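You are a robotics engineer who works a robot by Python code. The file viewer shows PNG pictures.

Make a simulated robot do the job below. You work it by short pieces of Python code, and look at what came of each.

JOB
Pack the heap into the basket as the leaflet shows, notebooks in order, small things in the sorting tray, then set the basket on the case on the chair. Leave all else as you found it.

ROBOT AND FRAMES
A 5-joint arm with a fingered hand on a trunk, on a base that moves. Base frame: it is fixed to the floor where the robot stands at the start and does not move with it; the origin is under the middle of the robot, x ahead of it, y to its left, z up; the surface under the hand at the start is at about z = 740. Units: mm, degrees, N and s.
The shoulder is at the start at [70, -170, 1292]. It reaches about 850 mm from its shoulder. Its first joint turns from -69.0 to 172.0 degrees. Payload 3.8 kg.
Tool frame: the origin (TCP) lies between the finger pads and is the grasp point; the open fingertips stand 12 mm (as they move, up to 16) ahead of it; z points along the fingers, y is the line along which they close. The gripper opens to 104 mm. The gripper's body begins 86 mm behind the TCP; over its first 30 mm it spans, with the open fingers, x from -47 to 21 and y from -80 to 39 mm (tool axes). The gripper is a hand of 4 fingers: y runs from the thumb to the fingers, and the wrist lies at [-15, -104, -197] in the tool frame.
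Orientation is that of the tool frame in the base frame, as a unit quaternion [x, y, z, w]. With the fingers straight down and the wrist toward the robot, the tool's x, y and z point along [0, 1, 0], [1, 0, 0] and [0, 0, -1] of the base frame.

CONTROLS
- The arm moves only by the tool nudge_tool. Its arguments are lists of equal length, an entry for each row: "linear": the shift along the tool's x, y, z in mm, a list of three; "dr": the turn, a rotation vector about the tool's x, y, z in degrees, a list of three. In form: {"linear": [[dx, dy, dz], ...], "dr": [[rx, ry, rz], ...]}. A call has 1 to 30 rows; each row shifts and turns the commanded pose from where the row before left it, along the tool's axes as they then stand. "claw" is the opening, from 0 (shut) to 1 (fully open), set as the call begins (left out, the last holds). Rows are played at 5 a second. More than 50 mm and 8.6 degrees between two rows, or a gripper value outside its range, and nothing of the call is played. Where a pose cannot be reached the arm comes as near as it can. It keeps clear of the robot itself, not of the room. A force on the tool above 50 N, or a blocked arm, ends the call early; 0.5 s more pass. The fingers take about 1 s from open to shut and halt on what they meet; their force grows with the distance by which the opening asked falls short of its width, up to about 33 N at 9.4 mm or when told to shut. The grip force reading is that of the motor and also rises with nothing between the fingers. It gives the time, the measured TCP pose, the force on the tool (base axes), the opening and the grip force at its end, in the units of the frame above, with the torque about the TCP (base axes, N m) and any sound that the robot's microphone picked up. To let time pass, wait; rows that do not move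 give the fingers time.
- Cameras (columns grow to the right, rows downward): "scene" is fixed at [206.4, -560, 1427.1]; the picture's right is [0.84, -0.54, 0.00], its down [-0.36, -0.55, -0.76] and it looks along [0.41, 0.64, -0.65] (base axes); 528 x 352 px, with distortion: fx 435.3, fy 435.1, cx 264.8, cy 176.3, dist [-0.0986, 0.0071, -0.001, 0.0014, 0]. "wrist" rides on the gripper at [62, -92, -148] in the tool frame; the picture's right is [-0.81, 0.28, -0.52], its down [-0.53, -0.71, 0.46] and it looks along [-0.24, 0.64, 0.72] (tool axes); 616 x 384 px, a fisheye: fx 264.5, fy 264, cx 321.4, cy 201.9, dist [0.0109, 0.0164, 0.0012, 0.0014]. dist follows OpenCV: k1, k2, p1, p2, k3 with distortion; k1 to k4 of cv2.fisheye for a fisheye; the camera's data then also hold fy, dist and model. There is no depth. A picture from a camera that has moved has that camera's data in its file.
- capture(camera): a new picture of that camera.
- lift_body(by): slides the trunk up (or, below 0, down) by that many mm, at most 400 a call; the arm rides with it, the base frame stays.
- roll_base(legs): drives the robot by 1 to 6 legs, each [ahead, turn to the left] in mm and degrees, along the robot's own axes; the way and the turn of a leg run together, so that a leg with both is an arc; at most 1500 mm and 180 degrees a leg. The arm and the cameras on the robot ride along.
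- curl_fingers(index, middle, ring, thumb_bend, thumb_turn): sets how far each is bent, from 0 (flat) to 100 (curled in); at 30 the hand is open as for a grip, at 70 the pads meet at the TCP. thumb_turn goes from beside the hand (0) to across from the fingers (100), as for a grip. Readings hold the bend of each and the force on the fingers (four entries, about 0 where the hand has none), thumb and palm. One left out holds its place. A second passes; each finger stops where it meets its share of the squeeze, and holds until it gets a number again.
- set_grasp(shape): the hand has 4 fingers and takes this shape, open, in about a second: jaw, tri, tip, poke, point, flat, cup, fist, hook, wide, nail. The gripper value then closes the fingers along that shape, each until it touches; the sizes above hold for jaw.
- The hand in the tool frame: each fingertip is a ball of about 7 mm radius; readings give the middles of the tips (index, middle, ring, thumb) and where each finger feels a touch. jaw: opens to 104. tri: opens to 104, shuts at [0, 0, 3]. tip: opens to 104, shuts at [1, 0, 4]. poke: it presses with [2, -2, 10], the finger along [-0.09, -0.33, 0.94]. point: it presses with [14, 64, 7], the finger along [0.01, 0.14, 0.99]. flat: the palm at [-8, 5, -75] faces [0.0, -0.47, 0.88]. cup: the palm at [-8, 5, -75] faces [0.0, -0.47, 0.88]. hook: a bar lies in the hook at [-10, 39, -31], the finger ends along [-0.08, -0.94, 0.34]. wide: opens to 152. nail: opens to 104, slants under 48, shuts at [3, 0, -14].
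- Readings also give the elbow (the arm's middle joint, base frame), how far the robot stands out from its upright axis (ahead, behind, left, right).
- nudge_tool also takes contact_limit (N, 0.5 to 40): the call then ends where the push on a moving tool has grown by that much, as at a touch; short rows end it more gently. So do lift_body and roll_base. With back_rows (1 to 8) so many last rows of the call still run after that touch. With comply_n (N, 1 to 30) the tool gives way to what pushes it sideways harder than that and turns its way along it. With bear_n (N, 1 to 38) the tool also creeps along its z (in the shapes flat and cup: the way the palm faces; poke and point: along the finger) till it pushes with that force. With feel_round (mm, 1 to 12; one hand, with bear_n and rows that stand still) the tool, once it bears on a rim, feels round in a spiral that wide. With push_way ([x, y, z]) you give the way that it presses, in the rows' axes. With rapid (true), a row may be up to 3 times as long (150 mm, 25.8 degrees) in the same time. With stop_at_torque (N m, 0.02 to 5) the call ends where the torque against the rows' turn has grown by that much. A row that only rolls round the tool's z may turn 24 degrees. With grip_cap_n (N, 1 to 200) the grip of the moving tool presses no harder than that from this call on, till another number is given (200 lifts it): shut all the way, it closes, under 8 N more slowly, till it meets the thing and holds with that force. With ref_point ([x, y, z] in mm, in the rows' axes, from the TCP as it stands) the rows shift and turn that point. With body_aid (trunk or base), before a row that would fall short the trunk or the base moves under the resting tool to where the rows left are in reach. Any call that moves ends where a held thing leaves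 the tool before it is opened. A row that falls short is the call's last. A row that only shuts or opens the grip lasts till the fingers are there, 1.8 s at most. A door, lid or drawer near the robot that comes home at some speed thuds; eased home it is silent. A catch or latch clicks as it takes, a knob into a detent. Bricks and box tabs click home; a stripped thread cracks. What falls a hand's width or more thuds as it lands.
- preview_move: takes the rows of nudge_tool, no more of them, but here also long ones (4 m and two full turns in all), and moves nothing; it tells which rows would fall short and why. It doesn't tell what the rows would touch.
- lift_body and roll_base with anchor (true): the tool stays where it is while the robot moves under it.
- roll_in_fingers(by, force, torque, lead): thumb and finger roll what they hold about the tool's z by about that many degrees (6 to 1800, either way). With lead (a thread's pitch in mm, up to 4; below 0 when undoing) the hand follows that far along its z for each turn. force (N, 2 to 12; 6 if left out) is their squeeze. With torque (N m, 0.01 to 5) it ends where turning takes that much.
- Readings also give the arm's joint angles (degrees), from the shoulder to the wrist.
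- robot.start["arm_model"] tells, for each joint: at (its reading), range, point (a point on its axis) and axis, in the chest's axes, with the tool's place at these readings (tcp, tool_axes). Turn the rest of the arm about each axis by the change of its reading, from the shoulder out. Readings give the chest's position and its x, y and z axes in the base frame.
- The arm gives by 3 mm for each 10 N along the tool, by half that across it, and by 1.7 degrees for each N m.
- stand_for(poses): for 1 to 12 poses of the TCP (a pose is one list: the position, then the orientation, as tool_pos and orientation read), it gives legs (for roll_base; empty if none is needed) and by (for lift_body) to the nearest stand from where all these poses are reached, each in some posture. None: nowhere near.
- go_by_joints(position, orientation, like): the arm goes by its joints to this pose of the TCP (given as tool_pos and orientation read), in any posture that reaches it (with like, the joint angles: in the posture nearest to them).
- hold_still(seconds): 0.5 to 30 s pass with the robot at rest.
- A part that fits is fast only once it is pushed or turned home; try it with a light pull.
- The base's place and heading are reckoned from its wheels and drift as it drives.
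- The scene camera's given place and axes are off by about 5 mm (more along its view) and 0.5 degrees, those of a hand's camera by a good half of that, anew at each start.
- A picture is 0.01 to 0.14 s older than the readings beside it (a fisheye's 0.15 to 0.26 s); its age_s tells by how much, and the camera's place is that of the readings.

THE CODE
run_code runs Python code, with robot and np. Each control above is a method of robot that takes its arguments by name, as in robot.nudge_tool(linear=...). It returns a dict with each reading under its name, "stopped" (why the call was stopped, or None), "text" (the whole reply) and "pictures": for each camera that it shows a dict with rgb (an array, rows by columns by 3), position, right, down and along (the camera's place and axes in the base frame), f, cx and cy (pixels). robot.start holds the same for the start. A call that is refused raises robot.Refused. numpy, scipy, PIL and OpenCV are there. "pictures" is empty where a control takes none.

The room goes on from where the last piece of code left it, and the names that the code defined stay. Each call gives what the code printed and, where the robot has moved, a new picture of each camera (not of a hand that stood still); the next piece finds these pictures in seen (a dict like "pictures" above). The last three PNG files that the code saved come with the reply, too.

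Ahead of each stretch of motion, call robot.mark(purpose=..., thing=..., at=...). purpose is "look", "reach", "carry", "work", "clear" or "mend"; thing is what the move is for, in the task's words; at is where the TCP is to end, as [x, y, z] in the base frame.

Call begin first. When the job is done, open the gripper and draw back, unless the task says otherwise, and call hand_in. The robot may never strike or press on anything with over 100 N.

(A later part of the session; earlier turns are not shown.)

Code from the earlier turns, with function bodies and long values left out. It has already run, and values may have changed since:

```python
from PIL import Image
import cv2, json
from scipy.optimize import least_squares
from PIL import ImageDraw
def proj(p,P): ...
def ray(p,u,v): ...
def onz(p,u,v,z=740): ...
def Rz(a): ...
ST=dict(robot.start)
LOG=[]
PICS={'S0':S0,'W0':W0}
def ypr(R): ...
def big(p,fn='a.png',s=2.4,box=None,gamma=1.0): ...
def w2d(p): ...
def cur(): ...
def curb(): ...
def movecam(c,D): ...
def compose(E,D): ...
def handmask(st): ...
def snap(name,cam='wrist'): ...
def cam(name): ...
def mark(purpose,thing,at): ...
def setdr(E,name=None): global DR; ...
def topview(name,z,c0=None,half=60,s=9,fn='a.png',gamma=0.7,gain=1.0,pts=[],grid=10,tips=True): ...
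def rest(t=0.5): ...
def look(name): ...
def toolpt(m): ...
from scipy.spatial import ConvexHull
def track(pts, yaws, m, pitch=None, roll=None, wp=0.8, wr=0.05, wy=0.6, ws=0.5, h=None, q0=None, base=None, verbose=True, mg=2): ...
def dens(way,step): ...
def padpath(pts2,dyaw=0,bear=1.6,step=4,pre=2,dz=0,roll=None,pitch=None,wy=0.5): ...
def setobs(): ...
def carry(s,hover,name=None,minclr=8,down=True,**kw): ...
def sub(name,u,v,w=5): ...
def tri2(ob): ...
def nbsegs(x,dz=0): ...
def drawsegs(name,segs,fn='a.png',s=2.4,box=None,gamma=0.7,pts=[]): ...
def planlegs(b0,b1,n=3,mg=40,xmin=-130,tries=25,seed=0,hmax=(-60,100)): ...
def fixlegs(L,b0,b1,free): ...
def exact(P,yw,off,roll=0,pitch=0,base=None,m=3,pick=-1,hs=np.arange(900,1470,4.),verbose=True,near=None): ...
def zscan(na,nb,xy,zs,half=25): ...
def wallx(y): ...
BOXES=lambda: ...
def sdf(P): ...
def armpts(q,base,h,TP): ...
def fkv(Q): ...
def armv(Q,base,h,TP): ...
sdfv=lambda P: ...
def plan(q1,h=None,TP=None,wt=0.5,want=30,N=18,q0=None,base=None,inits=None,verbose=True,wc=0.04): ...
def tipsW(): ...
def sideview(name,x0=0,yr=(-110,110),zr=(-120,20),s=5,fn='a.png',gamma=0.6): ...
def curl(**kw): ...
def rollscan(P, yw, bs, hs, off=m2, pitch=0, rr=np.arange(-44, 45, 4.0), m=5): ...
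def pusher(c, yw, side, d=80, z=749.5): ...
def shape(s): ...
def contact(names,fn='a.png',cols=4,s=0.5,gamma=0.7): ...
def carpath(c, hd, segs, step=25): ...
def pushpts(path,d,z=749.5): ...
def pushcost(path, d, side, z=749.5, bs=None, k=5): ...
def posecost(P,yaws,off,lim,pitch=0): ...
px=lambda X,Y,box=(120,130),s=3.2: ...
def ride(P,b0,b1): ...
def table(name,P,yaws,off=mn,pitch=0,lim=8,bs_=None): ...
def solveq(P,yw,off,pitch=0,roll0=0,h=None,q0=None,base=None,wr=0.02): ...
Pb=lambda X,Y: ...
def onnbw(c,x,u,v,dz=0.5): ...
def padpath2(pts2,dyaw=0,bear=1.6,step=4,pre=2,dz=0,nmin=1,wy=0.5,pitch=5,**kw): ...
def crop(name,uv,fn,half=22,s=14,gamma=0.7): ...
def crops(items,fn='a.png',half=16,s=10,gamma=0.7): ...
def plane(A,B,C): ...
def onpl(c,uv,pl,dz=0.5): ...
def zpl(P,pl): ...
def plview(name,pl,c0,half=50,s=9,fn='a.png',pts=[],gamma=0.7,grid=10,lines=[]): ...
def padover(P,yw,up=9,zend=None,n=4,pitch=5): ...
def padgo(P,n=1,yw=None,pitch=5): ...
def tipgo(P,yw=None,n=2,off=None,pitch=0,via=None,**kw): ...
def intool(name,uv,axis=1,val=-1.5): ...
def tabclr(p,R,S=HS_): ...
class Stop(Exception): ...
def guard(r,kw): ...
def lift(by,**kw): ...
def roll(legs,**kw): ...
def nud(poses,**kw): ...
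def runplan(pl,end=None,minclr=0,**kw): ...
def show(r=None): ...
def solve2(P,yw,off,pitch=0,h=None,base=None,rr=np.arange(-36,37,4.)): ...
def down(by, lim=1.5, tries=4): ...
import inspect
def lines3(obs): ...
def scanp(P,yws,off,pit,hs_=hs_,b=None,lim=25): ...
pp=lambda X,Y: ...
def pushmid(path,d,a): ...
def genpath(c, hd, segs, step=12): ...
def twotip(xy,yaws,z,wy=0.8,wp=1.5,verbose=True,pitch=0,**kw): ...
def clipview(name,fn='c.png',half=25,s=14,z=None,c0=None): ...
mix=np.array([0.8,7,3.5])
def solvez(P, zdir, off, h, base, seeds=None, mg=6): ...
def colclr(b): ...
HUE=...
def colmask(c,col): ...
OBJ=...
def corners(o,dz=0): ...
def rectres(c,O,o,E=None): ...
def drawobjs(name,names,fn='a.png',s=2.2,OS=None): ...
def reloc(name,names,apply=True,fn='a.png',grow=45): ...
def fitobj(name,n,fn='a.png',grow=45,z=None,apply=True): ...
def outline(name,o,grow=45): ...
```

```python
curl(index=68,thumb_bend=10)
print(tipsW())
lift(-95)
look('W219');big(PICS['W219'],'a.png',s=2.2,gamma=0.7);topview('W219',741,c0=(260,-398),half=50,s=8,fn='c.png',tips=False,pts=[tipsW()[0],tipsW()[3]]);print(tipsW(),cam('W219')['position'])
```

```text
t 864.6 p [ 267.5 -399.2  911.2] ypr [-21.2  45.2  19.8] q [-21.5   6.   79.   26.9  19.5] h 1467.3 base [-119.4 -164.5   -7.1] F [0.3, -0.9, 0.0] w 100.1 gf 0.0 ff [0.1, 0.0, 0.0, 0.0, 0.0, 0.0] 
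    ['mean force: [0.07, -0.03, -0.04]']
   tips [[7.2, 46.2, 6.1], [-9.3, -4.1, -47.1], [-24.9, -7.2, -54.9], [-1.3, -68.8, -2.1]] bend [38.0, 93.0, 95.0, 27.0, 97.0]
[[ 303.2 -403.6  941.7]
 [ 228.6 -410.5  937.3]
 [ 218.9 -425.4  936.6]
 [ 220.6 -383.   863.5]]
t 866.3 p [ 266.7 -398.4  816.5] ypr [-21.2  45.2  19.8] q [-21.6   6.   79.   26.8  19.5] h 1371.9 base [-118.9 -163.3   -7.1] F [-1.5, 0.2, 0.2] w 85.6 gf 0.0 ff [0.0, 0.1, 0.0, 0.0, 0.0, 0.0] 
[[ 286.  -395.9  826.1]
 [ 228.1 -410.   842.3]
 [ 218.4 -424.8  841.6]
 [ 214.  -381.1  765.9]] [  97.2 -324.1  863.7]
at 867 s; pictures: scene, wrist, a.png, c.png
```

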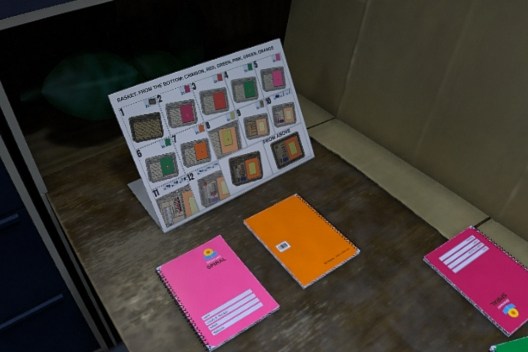

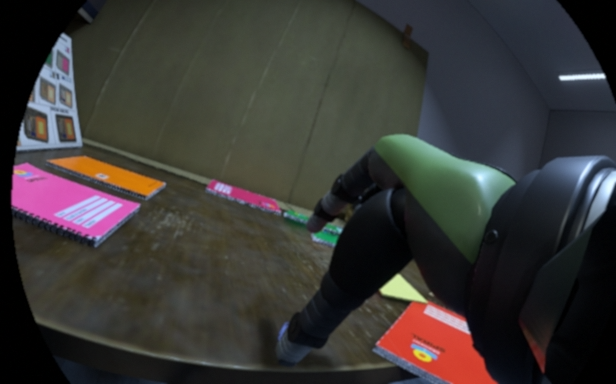

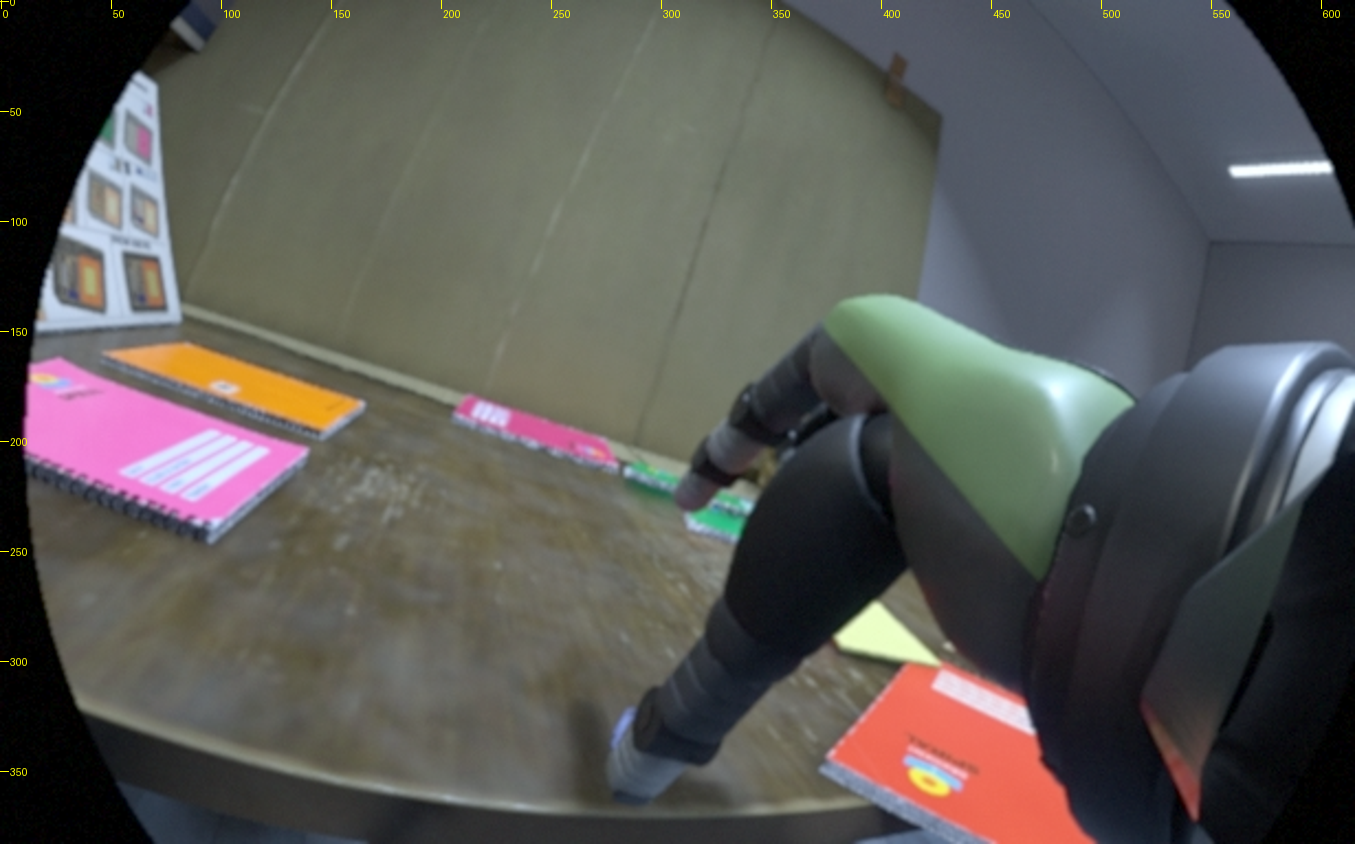

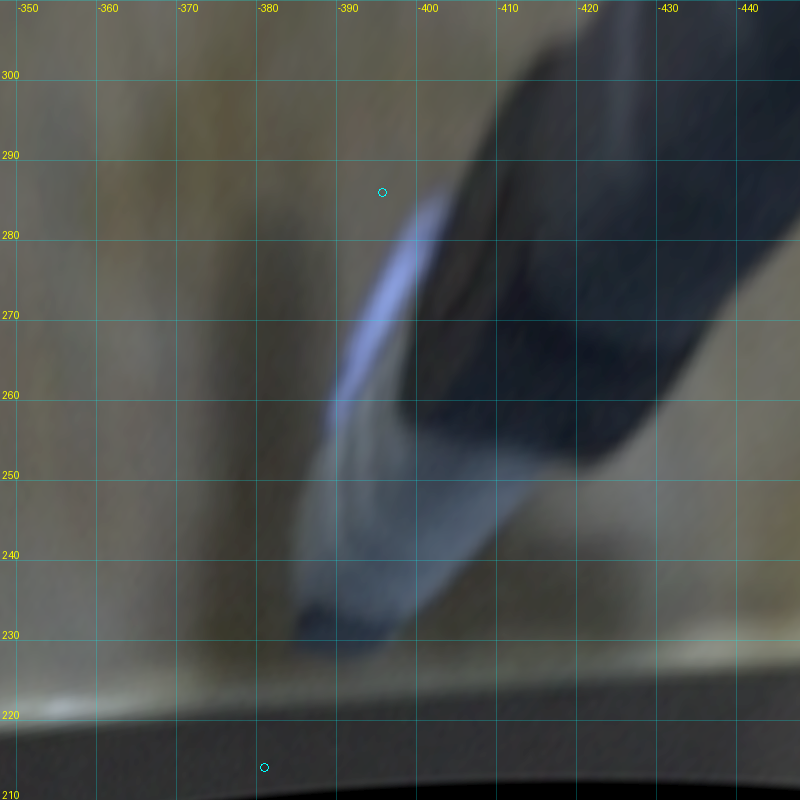

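```python
rest(1.0);print(ST['fingertips'],ST['bend'],tipsW())
for l in LOG[-6:]: print(l['clock'],l['bend'],l['fingertips'][0],l['fingertips'][3],l['shape'])
```

```text
[[5.5, 11.5, 5.0], [-9.3, -4.1, -47.1], [-24.9, -7.2, -54.9], [-1.3, -74.9, -4.8]] [64.0, 93.0, 95.0, 9.0, 97.0] [[ 278.9 -395.8  822.3]
 [ 228.1 -410.   842.2]
 [ 218.4 -424.8  841.5]
 [ 214.  -381.1  765.8]]
862.8 [30.0, 93.0, 95.0, 33.0, 97.0] [-0.6, 58.8, 2.3] [-0.9, -60.3, 2.6] tip
863.3 [30.0, 93.0, 95.0, 33.0, 97.0] [-0.6, 58.8, 2.3] [-0.9, -60.3, 2.6] tip
864.6 [38.0, 93.0, 95.0, 27.0, 97.0] [7.2, 46.2, 6.1] [-1.3, -68.8, -2.1] fingers
866.3 [54.0, 93.0, 95.0, 9.0, 97.0] [7.2, 25.5, 7.4] [-1.3, -74.9, -4.8] fingers
866.8 [58.0, 93.0, 95.0, 9.0, 97.0] [7.2, 18.8, 7.8] [-1.3, -74.9, -4.8] fingers
867.8 [64.0, 93.0, 95.0, 9.0, 97.0] [5.5, 11.5, 5.0] [-1.3, -74.9, -4.8] fingers
at 868 s; pictures: scene, wrist
```

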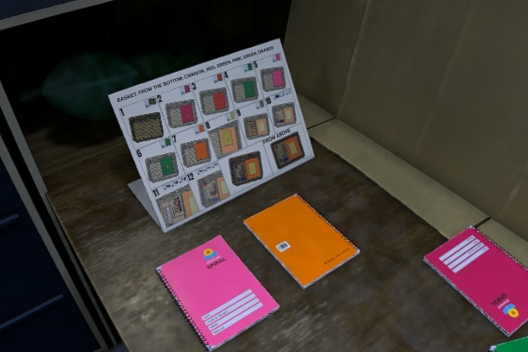

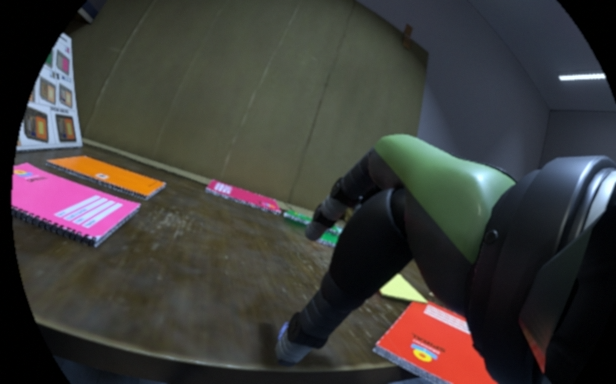

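```python
rest(0.8);mix=np.array(ST['fingertips'][0]);print(mix,ST['bend'])
P0=toolpt(mix);e=ypr(cur()[1])
tipgo([273.5,-398.8,P0[2]-25],yw=-21.5,n=2,off=mix,pitch=45,grip_cap_n=8)
print(tipsW()[[0,3]],ST['bend'])
t=down(765-toolpt(mix)[2],1.2);print(t,tipsW()[[0,3]])
look('W220');big(PICS['W220'],'a.png',s=6,box=(230,180,410,340),gamma=0.6);topview('W220',741,c0=(255,-395),half=40,s=10,fn='c.png',tips=False,pts=[tipsW()[0],tipsW()[3]]);print(ST['fingertips'],cam('W220')['position'])
```

```text
[ 5.5 11.5  5. ] [64.0, 93.0, 95.0, 8.0, 97.0]
t 869.5 p [ 262.7 -401.3  794.1] ypr [-21.8  44.9  20. ] q [-19.3   5.9  71.3  31.9  19.7] h 1372.0 base [-118.7 -163.4   -7.1] F [-0.5, 0.7, 0.5] w 73.3 gf 0.0 ff [0.0, 0.0, 0.0, 0.0, 0.0, 0.0] 
[[ 276.4 -398.5  800.8]
 [ 209.7 -383.2  744.2]] [64.0, 93.0, 95.0, 8.0, 97.0]
t 872.1 p [ 261.8 -400.8  756.7] ypr [-21.6  44.8  20. ] q [-19.1   5.8  70.8  32.2  19.5] h 1338.0 base [-118.2 -163.    -7.1] F [-0.6, 0.0, 0.6] w 70.5 gf 0.0 ff [0.1, 0.0, 0.1, 0.0, 0.0, 0.1] 
False [[ 273.1 -396.9  762.9]
 [ 208.7 -382.8  706.8]]
[[6.6, 10.8, 4.5], [-9.3, -4.1, -47.1], [-24.9, -7.2, -54.9], [-1.3, -74.9, -4.8]] [  92.7 -327.3  805. ]
at 873 s; pictures: scene, wrist, a.png, c.png
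```

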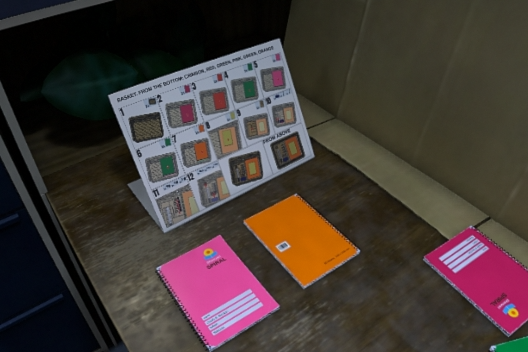

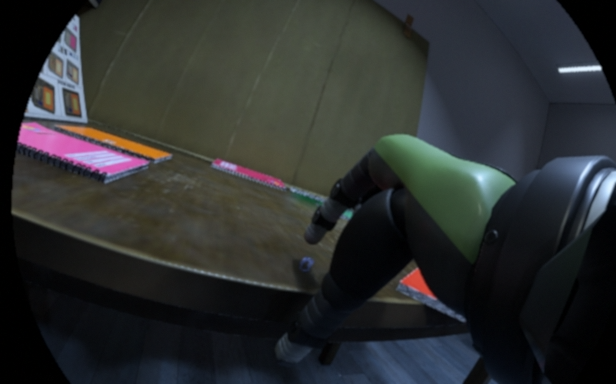

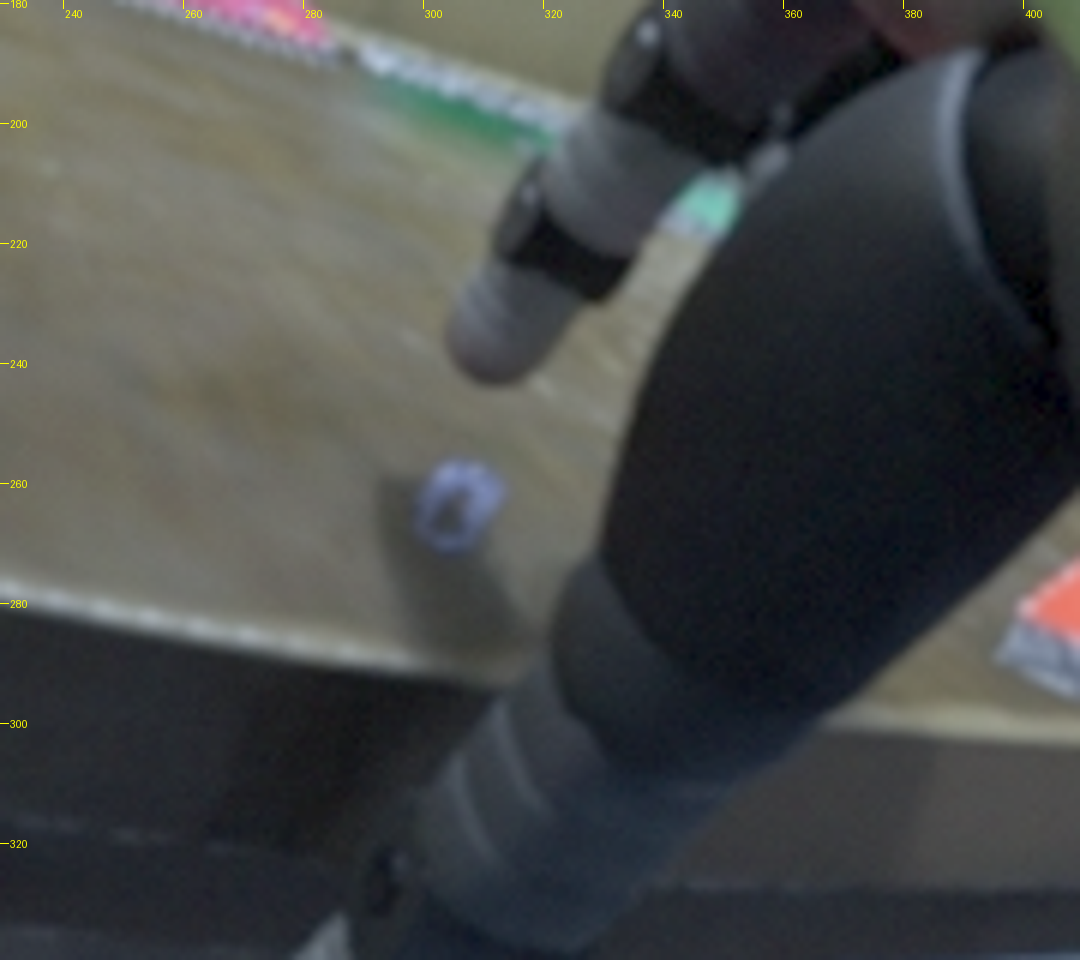

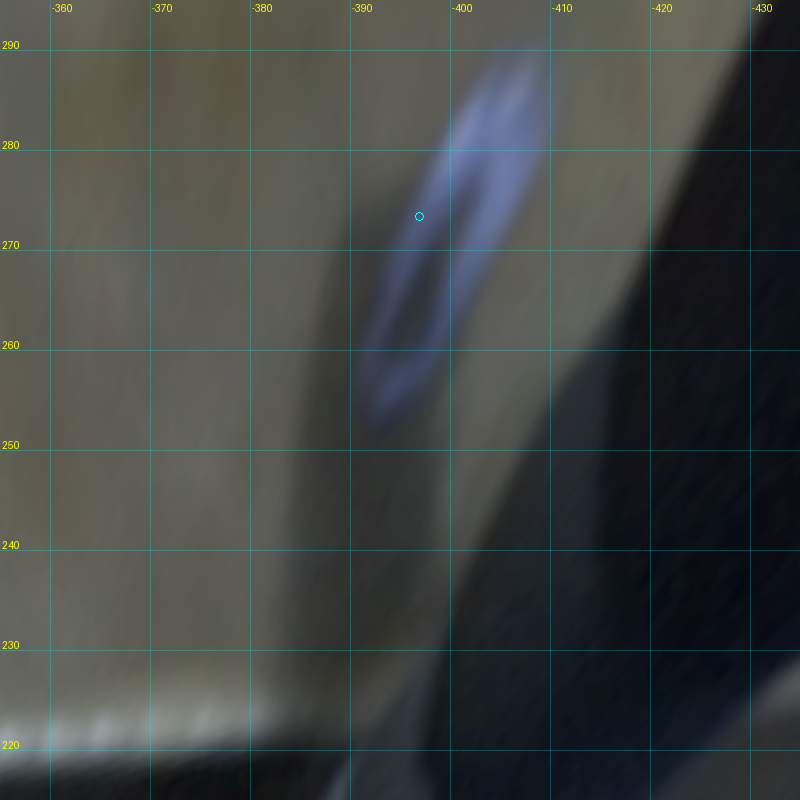

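```python
c=cam('W220');T=tipsW()[0];print(proj(c,T),'seen (312,235)')
d=ray(c,312,235);Tv=c['position']+d*np.linalg.norm(T-c['position']);print('tip by picture',Tv)
mix=np.array(ST['fingertips'][0])+cur()[1].T@(Tv-T)*0.7;print(mix)
tipgo([273,-400.9,757],yw=-21.5,n=1,off=mix,pitch=45)
print(toolpt(mix))
look('W221');big(PICS['W221'],'a.png',s=10,box=(260,200,360,290),gamma=0.6);topview('W221',741,c0=(265,-398),half=30,s=12,fn='c.png',tips=False,pts=[toolpt(mix)])
```

```text
[311.4 234.9] seen (312,235)
tip by picture [ 273.2 -397.4  763.2]
[ 6.3 10.8  4.4]
t 873.3 p [ 261.9 -403.5  752.7] ypr [-21.2  44.8  19.2] q [-18.4   6.   69.   33.1  19.3] h 1338.0 base [-118.2 -163.2   -7.1] F [0.5, 0.0, -0.7] w 70.5 gf 0.1 ff [0.0, 0.1, 0.0, 0.1, 0.0, 0.0] 
[ 273.  -399.9  758.9]
at 874 s; pictures: scene, wrist, a.png, c.png
```

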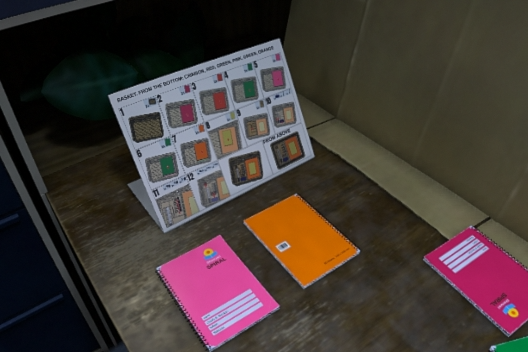

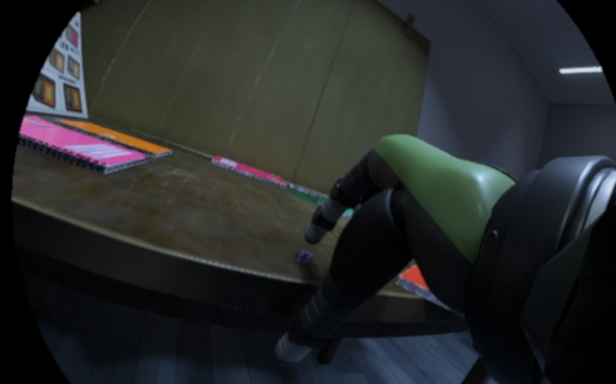

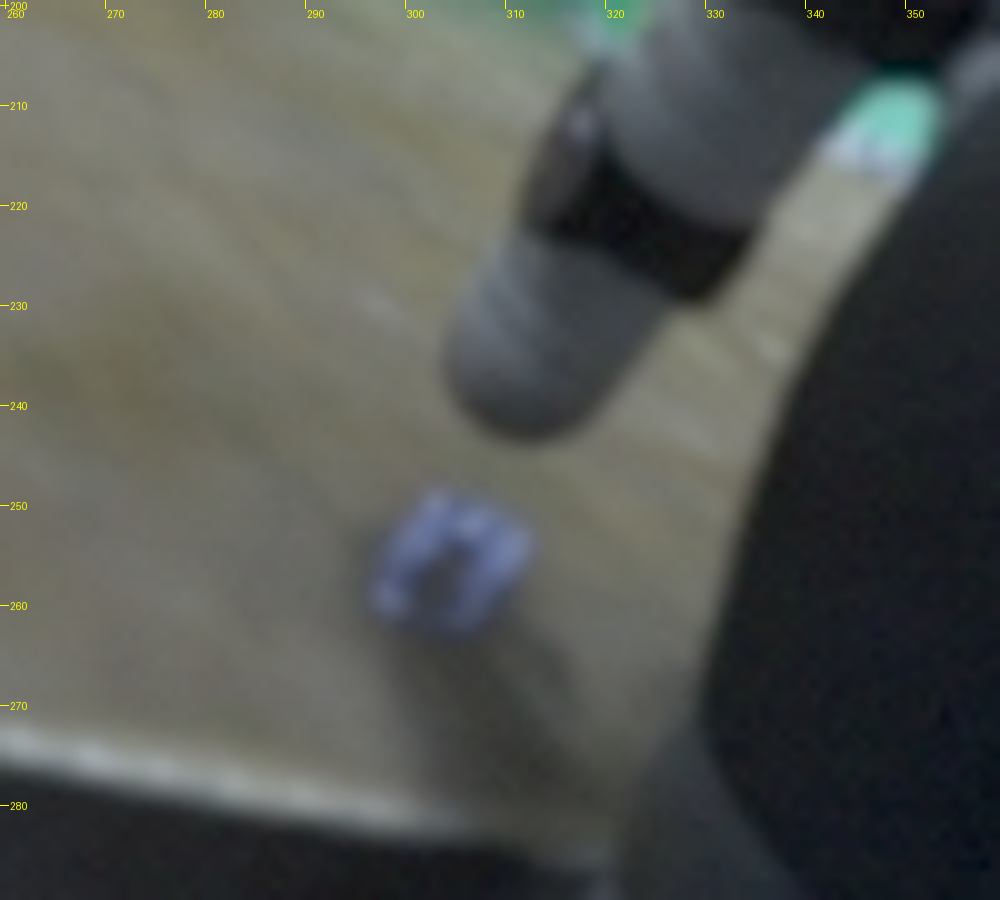

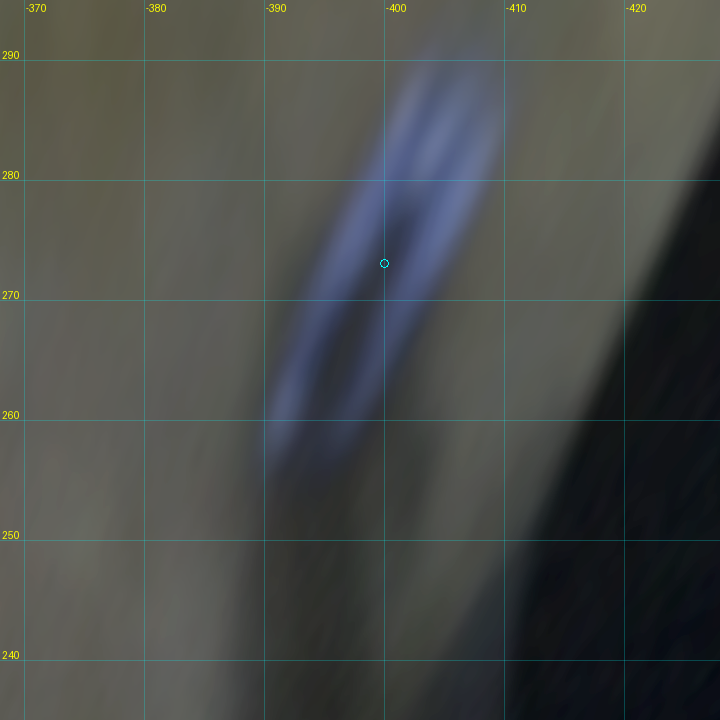

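```python
mark('work','purple paper clip on the table',[221,-387,741])
t=down(-16,1.2);print(t,toolpt(mix));P0=toolpt(mix)
def drag(off,xy,bear=2.0,step=3.5,pre=2,dyaw=0,dz=0,pitch=None):
    P0=toolpt(off);p,R=cur();e=ypr(R);way=np.array([P0[:2]]+list(xy));L=np.linalg.norm(np.diff(way,axis=0),axis=1).sum()
    n=max(1,int(np.ceil(L/step)));d=dens(way,L/n*1.0001+1e-6);n=len(d);t=np.arange(1,n+1)/n
    ps,Q=track(np.c_[d,P0[2]+dz*t],e[0]+dyaw*t,off,pitch=e[1] if pitch is None else pitch,roll=e[2],wp=0.5,wr=0.02,wy=0.5,verbose=False)
    r=nud([cur()]*pre+ps,bear_n=bear,push_way=(R.T@[0,0,-1.]).round(3).tolist(),hold=1);print(toolpt(off));return r
if t:
    snap('W222');u=np.array([np.cos(np.radians(159)),np.sin(np.radians(159))])
    drag(mix,[P0[:2]+u*(P0[0]-235)/0.934],bear=2.0)
    look('W223');big(PICS['W223'],'a.png',s=10,box=(260,200,360,290),gamma=0.6);topview('W223',toolpt(mix)[2]-5.5,c0=(230,-385),half=30,s=12,fn='c.png',tips=False,pts=[toolpt(mix)],gamma=0.6)
```

```text
t 875.3 p [ 261.8 -404.5  740.9] ypr [-21.3  44.6  19.4] q [-19.    6.2  70.6  32.   19.5] h 1323.7 base [-118.4 -164.7   -7.1] F [-0.6, -0.8, 0.5] w 71.9 gf 0.6 ff [0.8, 0.1, 0.1, 0.0, 0.0, 0.0] STOP the force on the tool changed by as much as was asked; the commanded pose is now the measured one
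    ['touch: [[3.9, 7.0, 8.5], -, -, -]']
True [ 273.  -400.9  747.1]
t 878.9 p [ 223.7 -390.4  738. ] ypr [-21.   44.9  19.4] q [-23.7   5.1  72.   35.4  18.3] h 1323.7 base [-118.5 -164.7   -7.1] F [-0.4, 0.9, 1.1] w 77.4 gf 0.2 ff [0.8, 0.0, 0.1, 0.1, 0.1, 0.1] 
    ['touch: [[2.7, 13.0, 8.1], -, -, -]']
[ 234.9 -386.7  744.2]
at 879 s; pictures: scene, wrist, a.png, c.png
```

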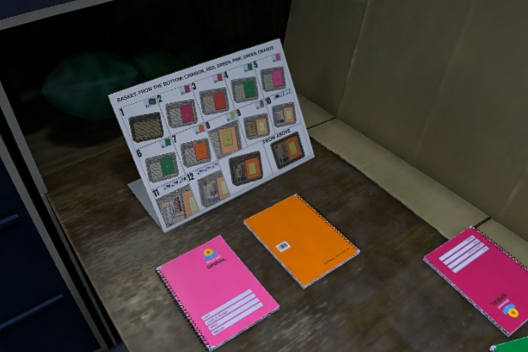

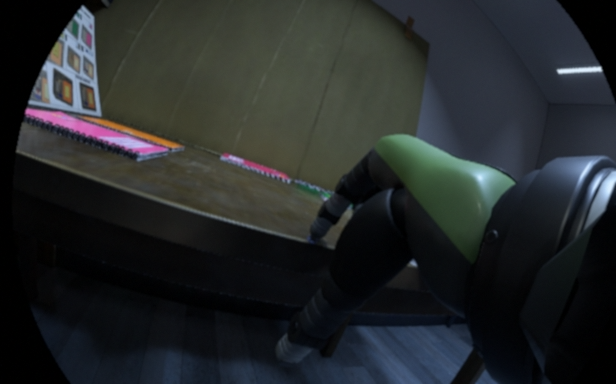

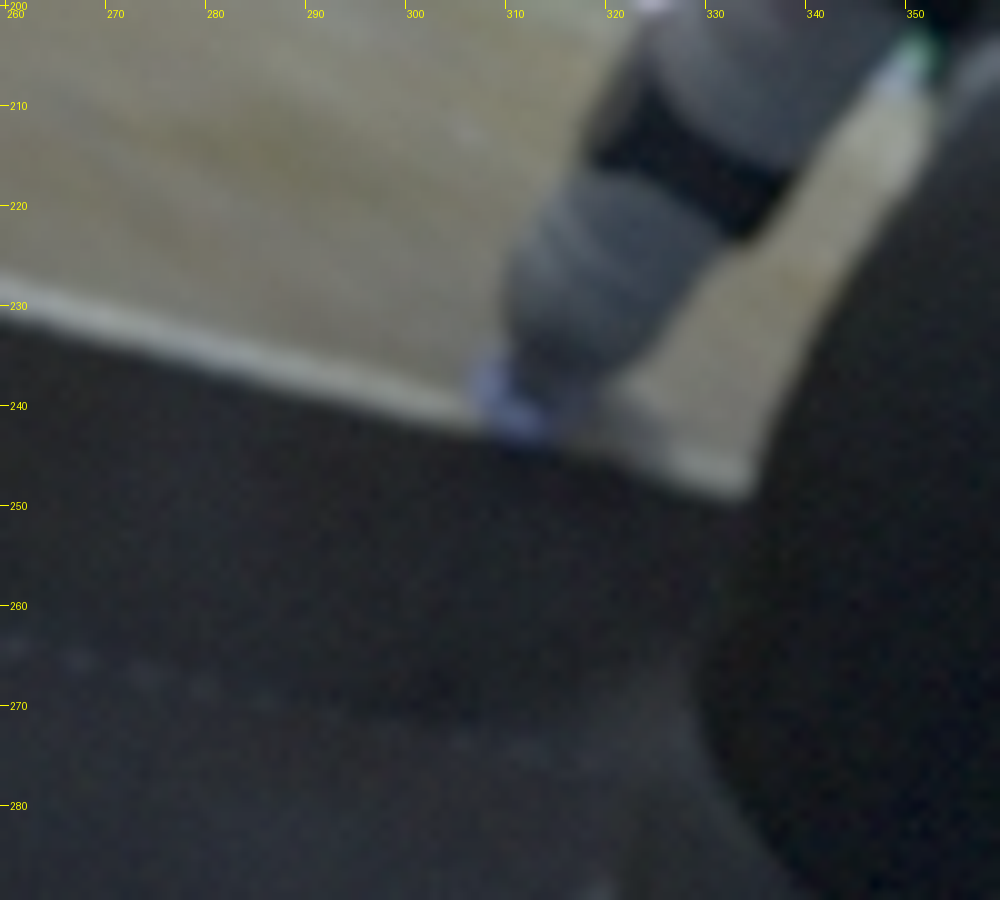

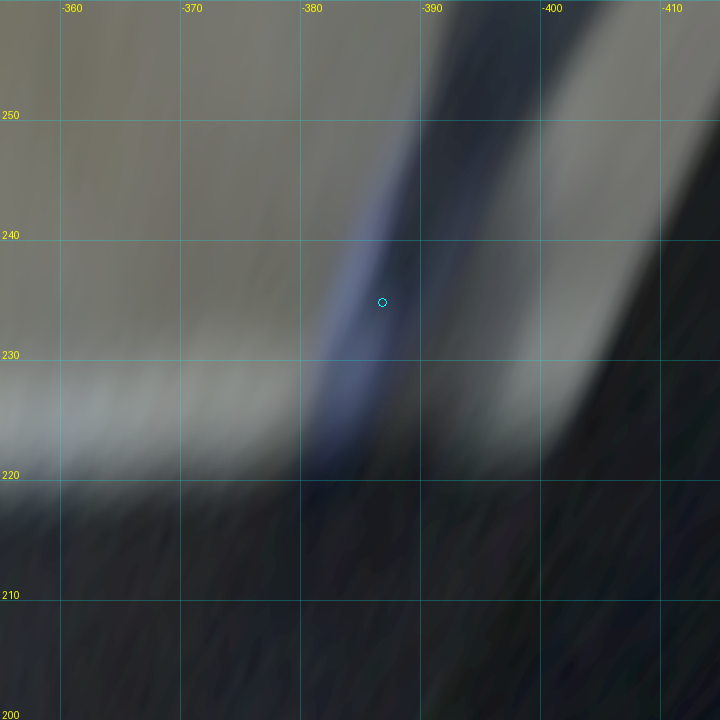

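```python
print(ST['fingertips'],ST['bend'],ST['finger forces'],tipsW(),[l for l in ST['text'].split('\n') if l.startswith('touch')])
for n in ('W221','W222','W223'):
    c=cam(n);st=PICS[n]['st'];print(n,st['fingertips'][0],st['bend'],c['position'],[proj(c,np.array([x,-384.,z])).round(1).tolist() for x,z in ((223.3,739.7),(223.3,711))])
ims=[big(PICS[n],'t.png',s=9,box=(280,205,350,280),gamma=0.55) for n in ('W222','W223')];o=Image.new('RGB',(1260,675));o.paste(ims[0],(0,0));o.paste(ims[1],(630,0));o.save('a.png')
```

```text
[[3.9, 16.8, 4.2], [-9.3, -4.1, -47.1], [-24.9, -7.2, -54.9], [-1.3, -74.9, -4.8]] [62.0, 93.0, 95.0, 7.0, 97.0] [0.7, 0.0, 0.0, 0.0, 0.0, 0.0] [[ 238.3 -390.7  748.1]
 [ 184.9 -401.7  764.5]
 [ 175.2 -416.5  763.8]
 [ 170.5 -373.1  688. ]] ['touch: [[2.1, 13.9, 8.8], -, -, -]']
W221 [6.6, 10.8, 4.5] [67.0, 93.0, 95.0, 8.0, 98.0] [  94.4 -330.1  799.6] [[300.0, 284.3], [284.5, 323.9]]
W222 [4.5, 10.8, 4.5] [65.0, 93.0, 95.0, 8.0, 98.0] [  92.8 -331.   788.7] [[304.4, 266.1], [288.2, 308.0]]
W223 [3.9, 16.8, 4.2] [62.0, 93.0, 95.0, 7.0, 97.0] [  54.6 -316.3  784.1] [[313.0, 242.7], [299.4, 278.0]]
at 879 s; pictures: t.png, a.png
```

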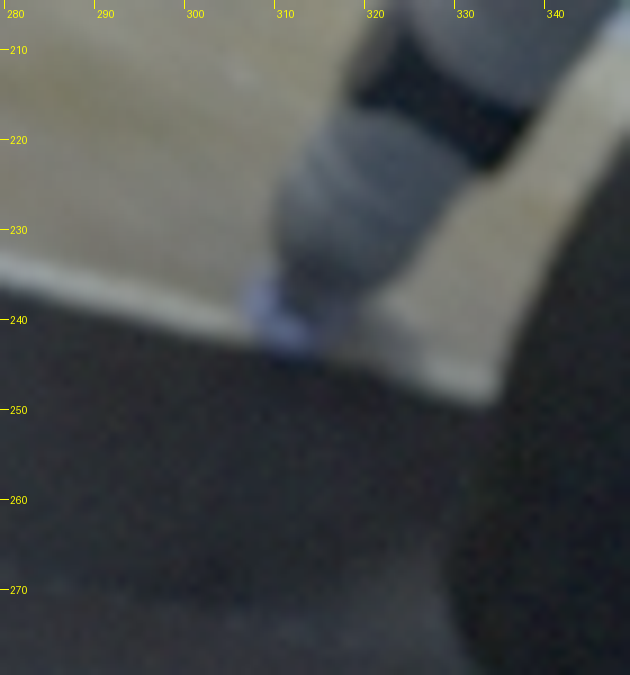

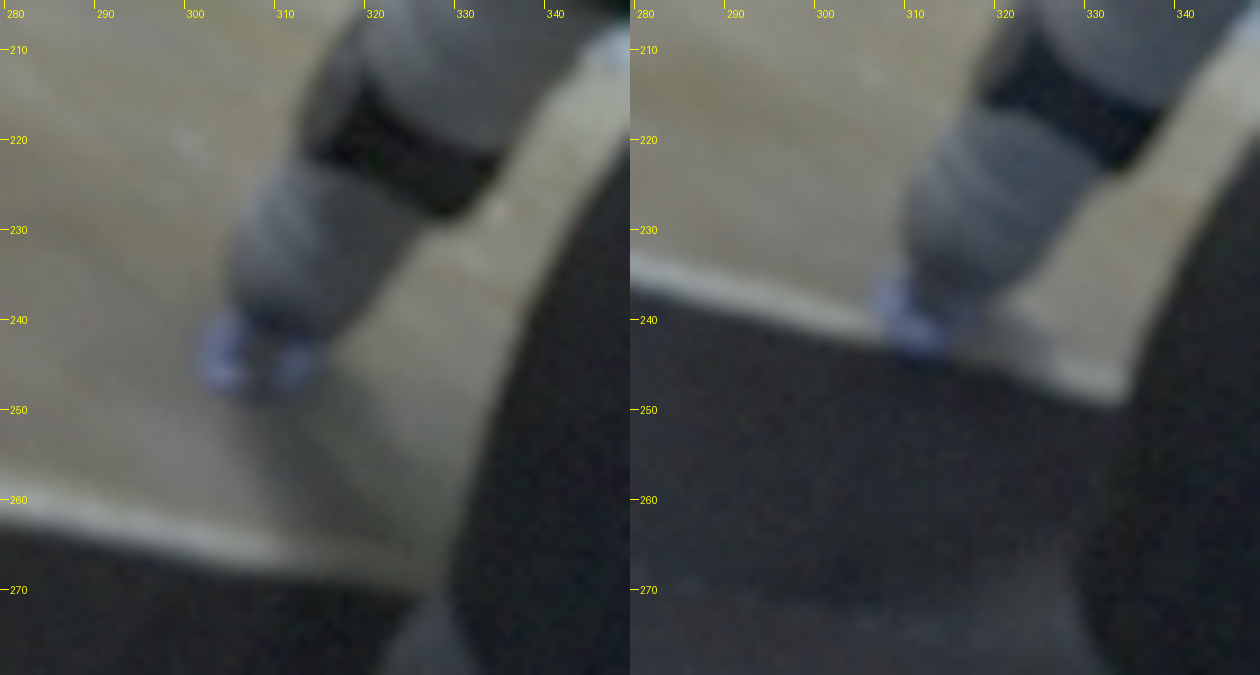

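```python
curl(thumb_bend=50,thumb_turn=93)
print(tipsW()[[0,3]])
```

```text
t 880.6 p [ 223.8 -390.6  738.2] ypr [-21.   45.   19.3] q [-23.7   5.1  72.1  35.4  18.3] h 1323.7 base [-118.5 -164.6   -7.1] F [-1.1, 0.2, 1.2] w 50.3 gf 0.2 ff [0.6, 0.1, 0.1, 0.0, 0.1, 0.0] 
    ['mean force: [-0.13, 0.13, 0.71]', 'touch: [[2.2, 13.2, 9.1], -, -, -]']
   tips [[3.9, 16.8, 4.2], [-9.3, -4.1, -47.1], [-24.9, -7.2, -54.9], [8.9, -48.0, 3.7]] bend [62.0, 93.0, 95.0, 37.0, 94.0]
[[ 238.4 -390.8  748.2]
 [ 195.9 -369.6  703.9]]
at 881 s; pictures: scene, wrist
```

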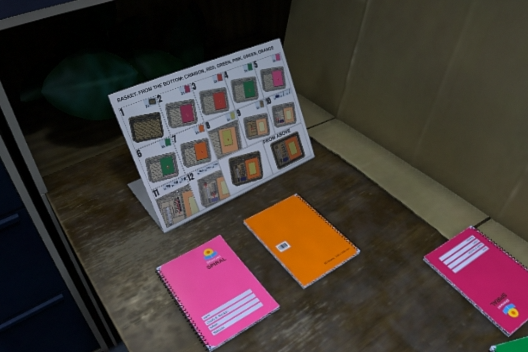

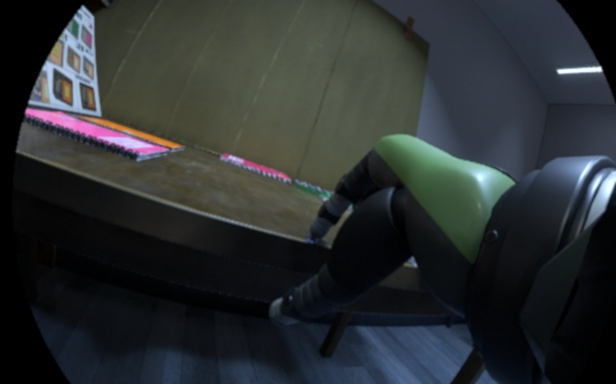

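```python
mix=np.array(ST['fingertips'][0]);P0=toolpt(mix);e=ypr(cur()[1])
pts=[P0+np.r_[u*s,-0.3] for s in (2,4.5,7,9)]
ps,Q=track(pts,[e[0]]*4,mix,pitch=45,roll=e[2],wp=0.5,wr=0.02,wy=0.5,verbose=False);nud(ps,hold=1)
look('W224');print(ST['fingertips'],ST['bend'],tipsW()[[0,3]]);big(PICS['W224'],'a.png',s=8,box=(260,200,370,320),gamma=0.55)
```

```text
t 881.7 p [ 217.6 -385.1  737.9] ypr [-20.9  44.8  19.3] q [-24.8   4.8  72.6  36.   18.1] h 1323.7 base [-118.6 -164.7   -7.1] F [0.6, 0.8, 0.9] w 38.1 gf 0.1 ff [0.4, 0.0, 0.0, 0.0, 0.1, 0.0] 
    ['touch: [[2.0, 13.1, 9.3], -, -, -]']
[[3.9, 16.8, 4.2], [-9.3, -4.1, -47.1], [-24.9, -7.2, -54.9], [9.6, -34.4, 4.0]] [61.0, 93.0, 95.0, 51.0, 95.0] [[ 232.  -385.2  747.8]
 [ 198.6 -366.7  713.2]]
at 883 s; pictures: scene, wrist, a.png
```

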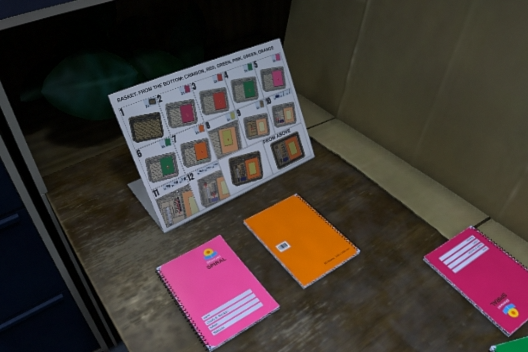

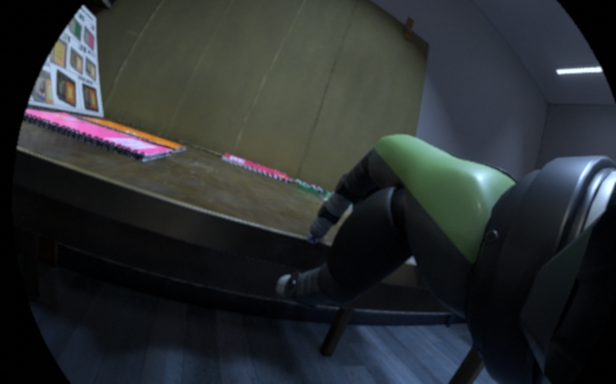

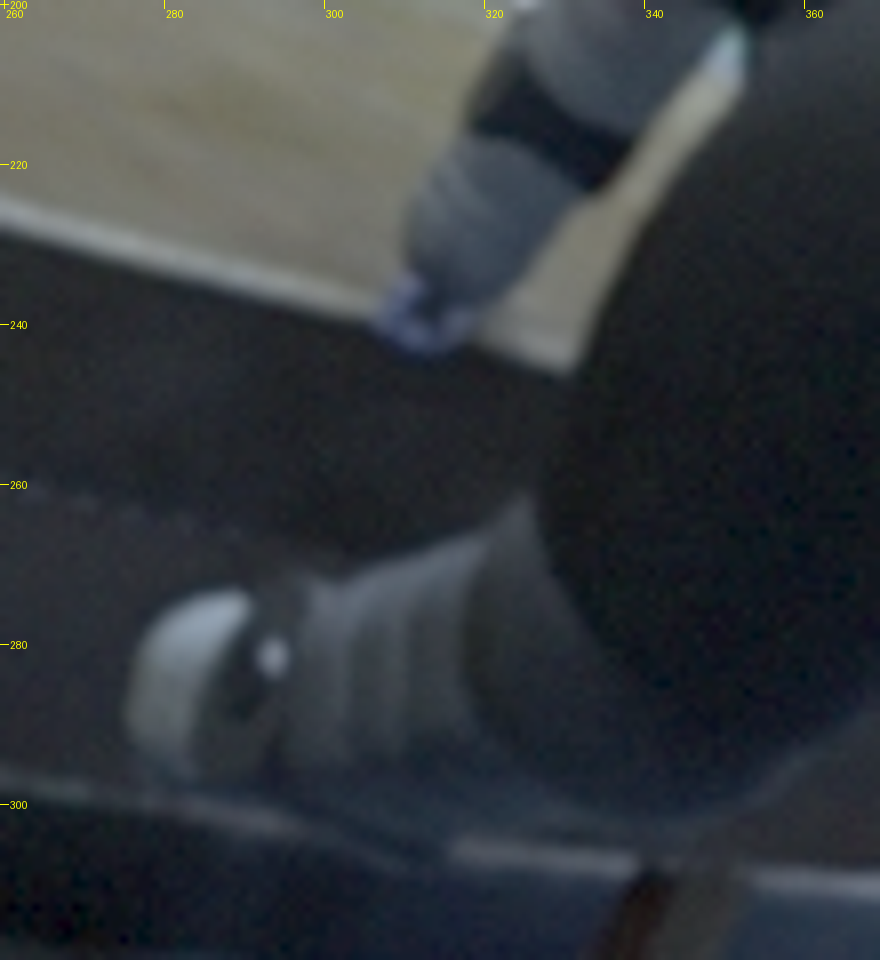

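```python
P0=toolpt(mix);e=ypr(cur()[1])
ps,Q=track([P0+np.r_[u*2.0,-0.3]],[e[0]],mix,pitch=44.8,roll=e[2],wp=0.5,wr=0.02,wy=0.5,verbose=False);nud(ps)
curl(thumb_bend=65,thumb_turn=97.5)
look('W225');print(ST['fingertips'],ST['bend'],tipsW()[[0,3]]);big(PICS['W225'],'a.png',s=10,box=(270,205,360,295),gamma=0.55)
```

```text
t 884.8 p [ 213.8 -386.3  736.9] ypr [-21.   44.8  19.5] q [-25.1   4.8  72.7  36.1  18.1] h 1323.7 base [-118.5 -164.6   -7.1] F [0.4, 0.1, 0.4] w 38.1 gf 0.8 ff [0.4, 0.0, 0.0, 0.1, 0.0, 0.1] 
    ['touch: [[2.2, 13.4, 9.2], -, -, -]']
t 885.7 p [ 213.8 -386.5  736.8] ypr [-20.9  44.8  19.3] q [-25.1   4.9  72.7  36.1  18.1] h 1323.7 base [-118.5 -164.7   -7.1] F [-0.1, 0.8, 0.9] w 19.9 gf 0.0 ff [0.4, 0.1, 0.0, 0.1, 0.0, 0.0] 
    ['mean force: [-0.01, 0.14, 0.14]', 'touch: [[1.3, 13.4, 8.7], -, -, -]']
   tips [[3.9, 16.8, 4.2], [-9.3, -4.1, -47.1], [-24.9, -7.2, -54.9], [3.1, -17.0, 3.9]] bend [61.0, 93.0, 95.0, 64.0, 100.0]
[[3.9, 16.8, 4.2], [-9.3, -4.1, -47.1], [-24.9, -7.2, -54.9], [3.7, -15.7, 2.8]] [61.0, 93.0, 95.0, 64.0, 100.0] [[ 228.5 -386.7  746.8]
 [ 205.9 -378.8  724.8]]
at 886 s; pictures: scene, wrist, a.png
```

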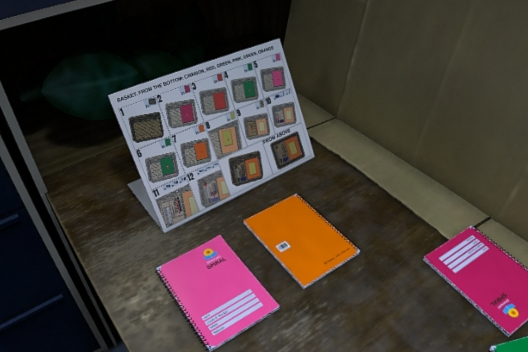

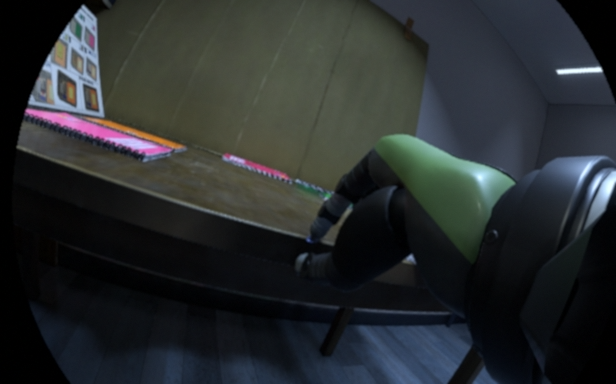

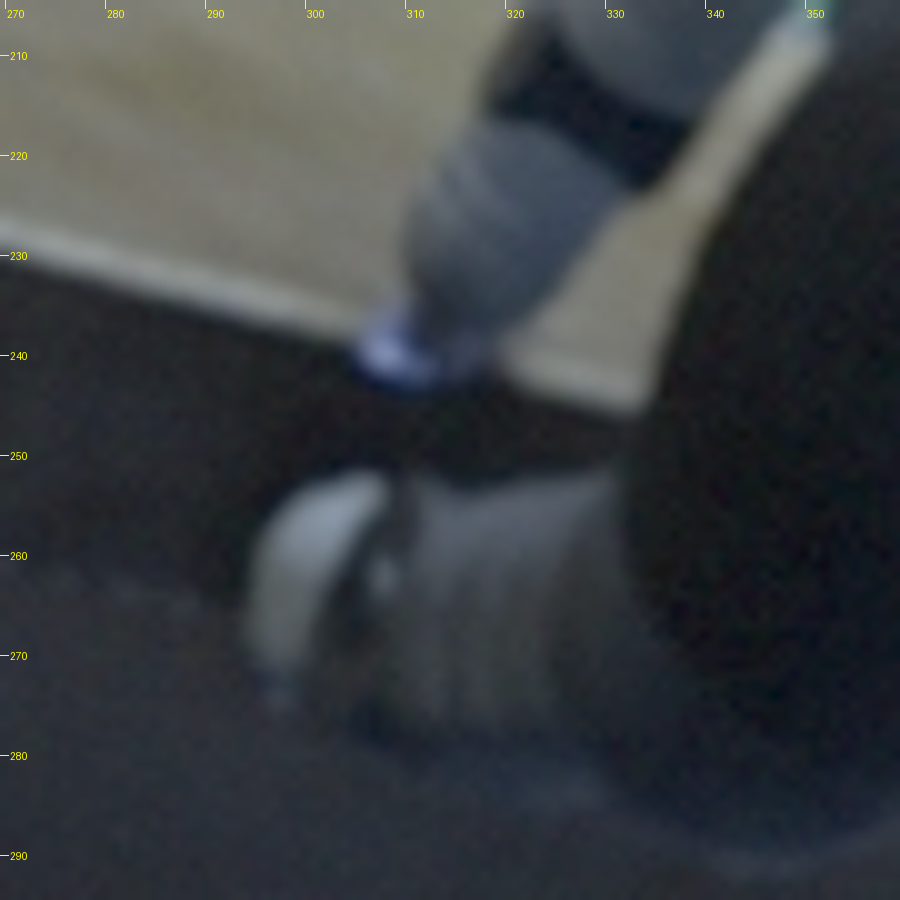

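```python
curl(index=70,thumb_bend=84)
look('W226');print(ST['fingertips'],ST['bend'],ST['finger forces'],tipsW()[[0,3]],[l for l in ST['text'].split('\n') if l.startswith('touch')]);big(PICS['W226'],'a.png',s=10,box=(270,195,360,285),gamma=0.55)
```

```text
t 887.5 p [ 215.4 -386.7  737.9] ypr [-21.1  45.2  19.4] q [-25.1   4.9  72.7  36.4  18.1] h 1323.7 base [-118.7 -164.5   -7.1] F [-0.2, 0.4, 2.5] w 3.2 gf 3.4 ff [4.6, 0.0, 0.0, 0.1, 2.2, 0.0] 
    ['mean force: [-0.22, 0.32, 1.63]', 'touch: [[5.9, 17.7, 7.6], -, -, [9.5, 12.8, -5.0]]']
   tips [[8.1, 20.7, 5.7], [-9.3, -4.1, -47.1], [-24.9, -7.2, -54.9], [6.1, 7.6, -4.4]] bend [57.0, 93.0, 95.0, 75.0, 100.0]
[[8.1, 20.7, 5.7], [-9.3, -4.1, -47.1], [-24.9, -7.2, -54.9], [6.1, 7.6, -4.4]] [57.0, 93.0, 95.0, 75.0, 100.0] [4.6, 0.1, 0.0, 0.1, 2.2, 0.0] [[ 234.2 -383.7  750.8]
 [ 217.8 -383.   747.7]] ['touch: [[6.4, 17.3, 7.2], -, -, [8.6, 12.1, -5.1]]']
at 888 s; pictures: scene, wrist, a.png
```

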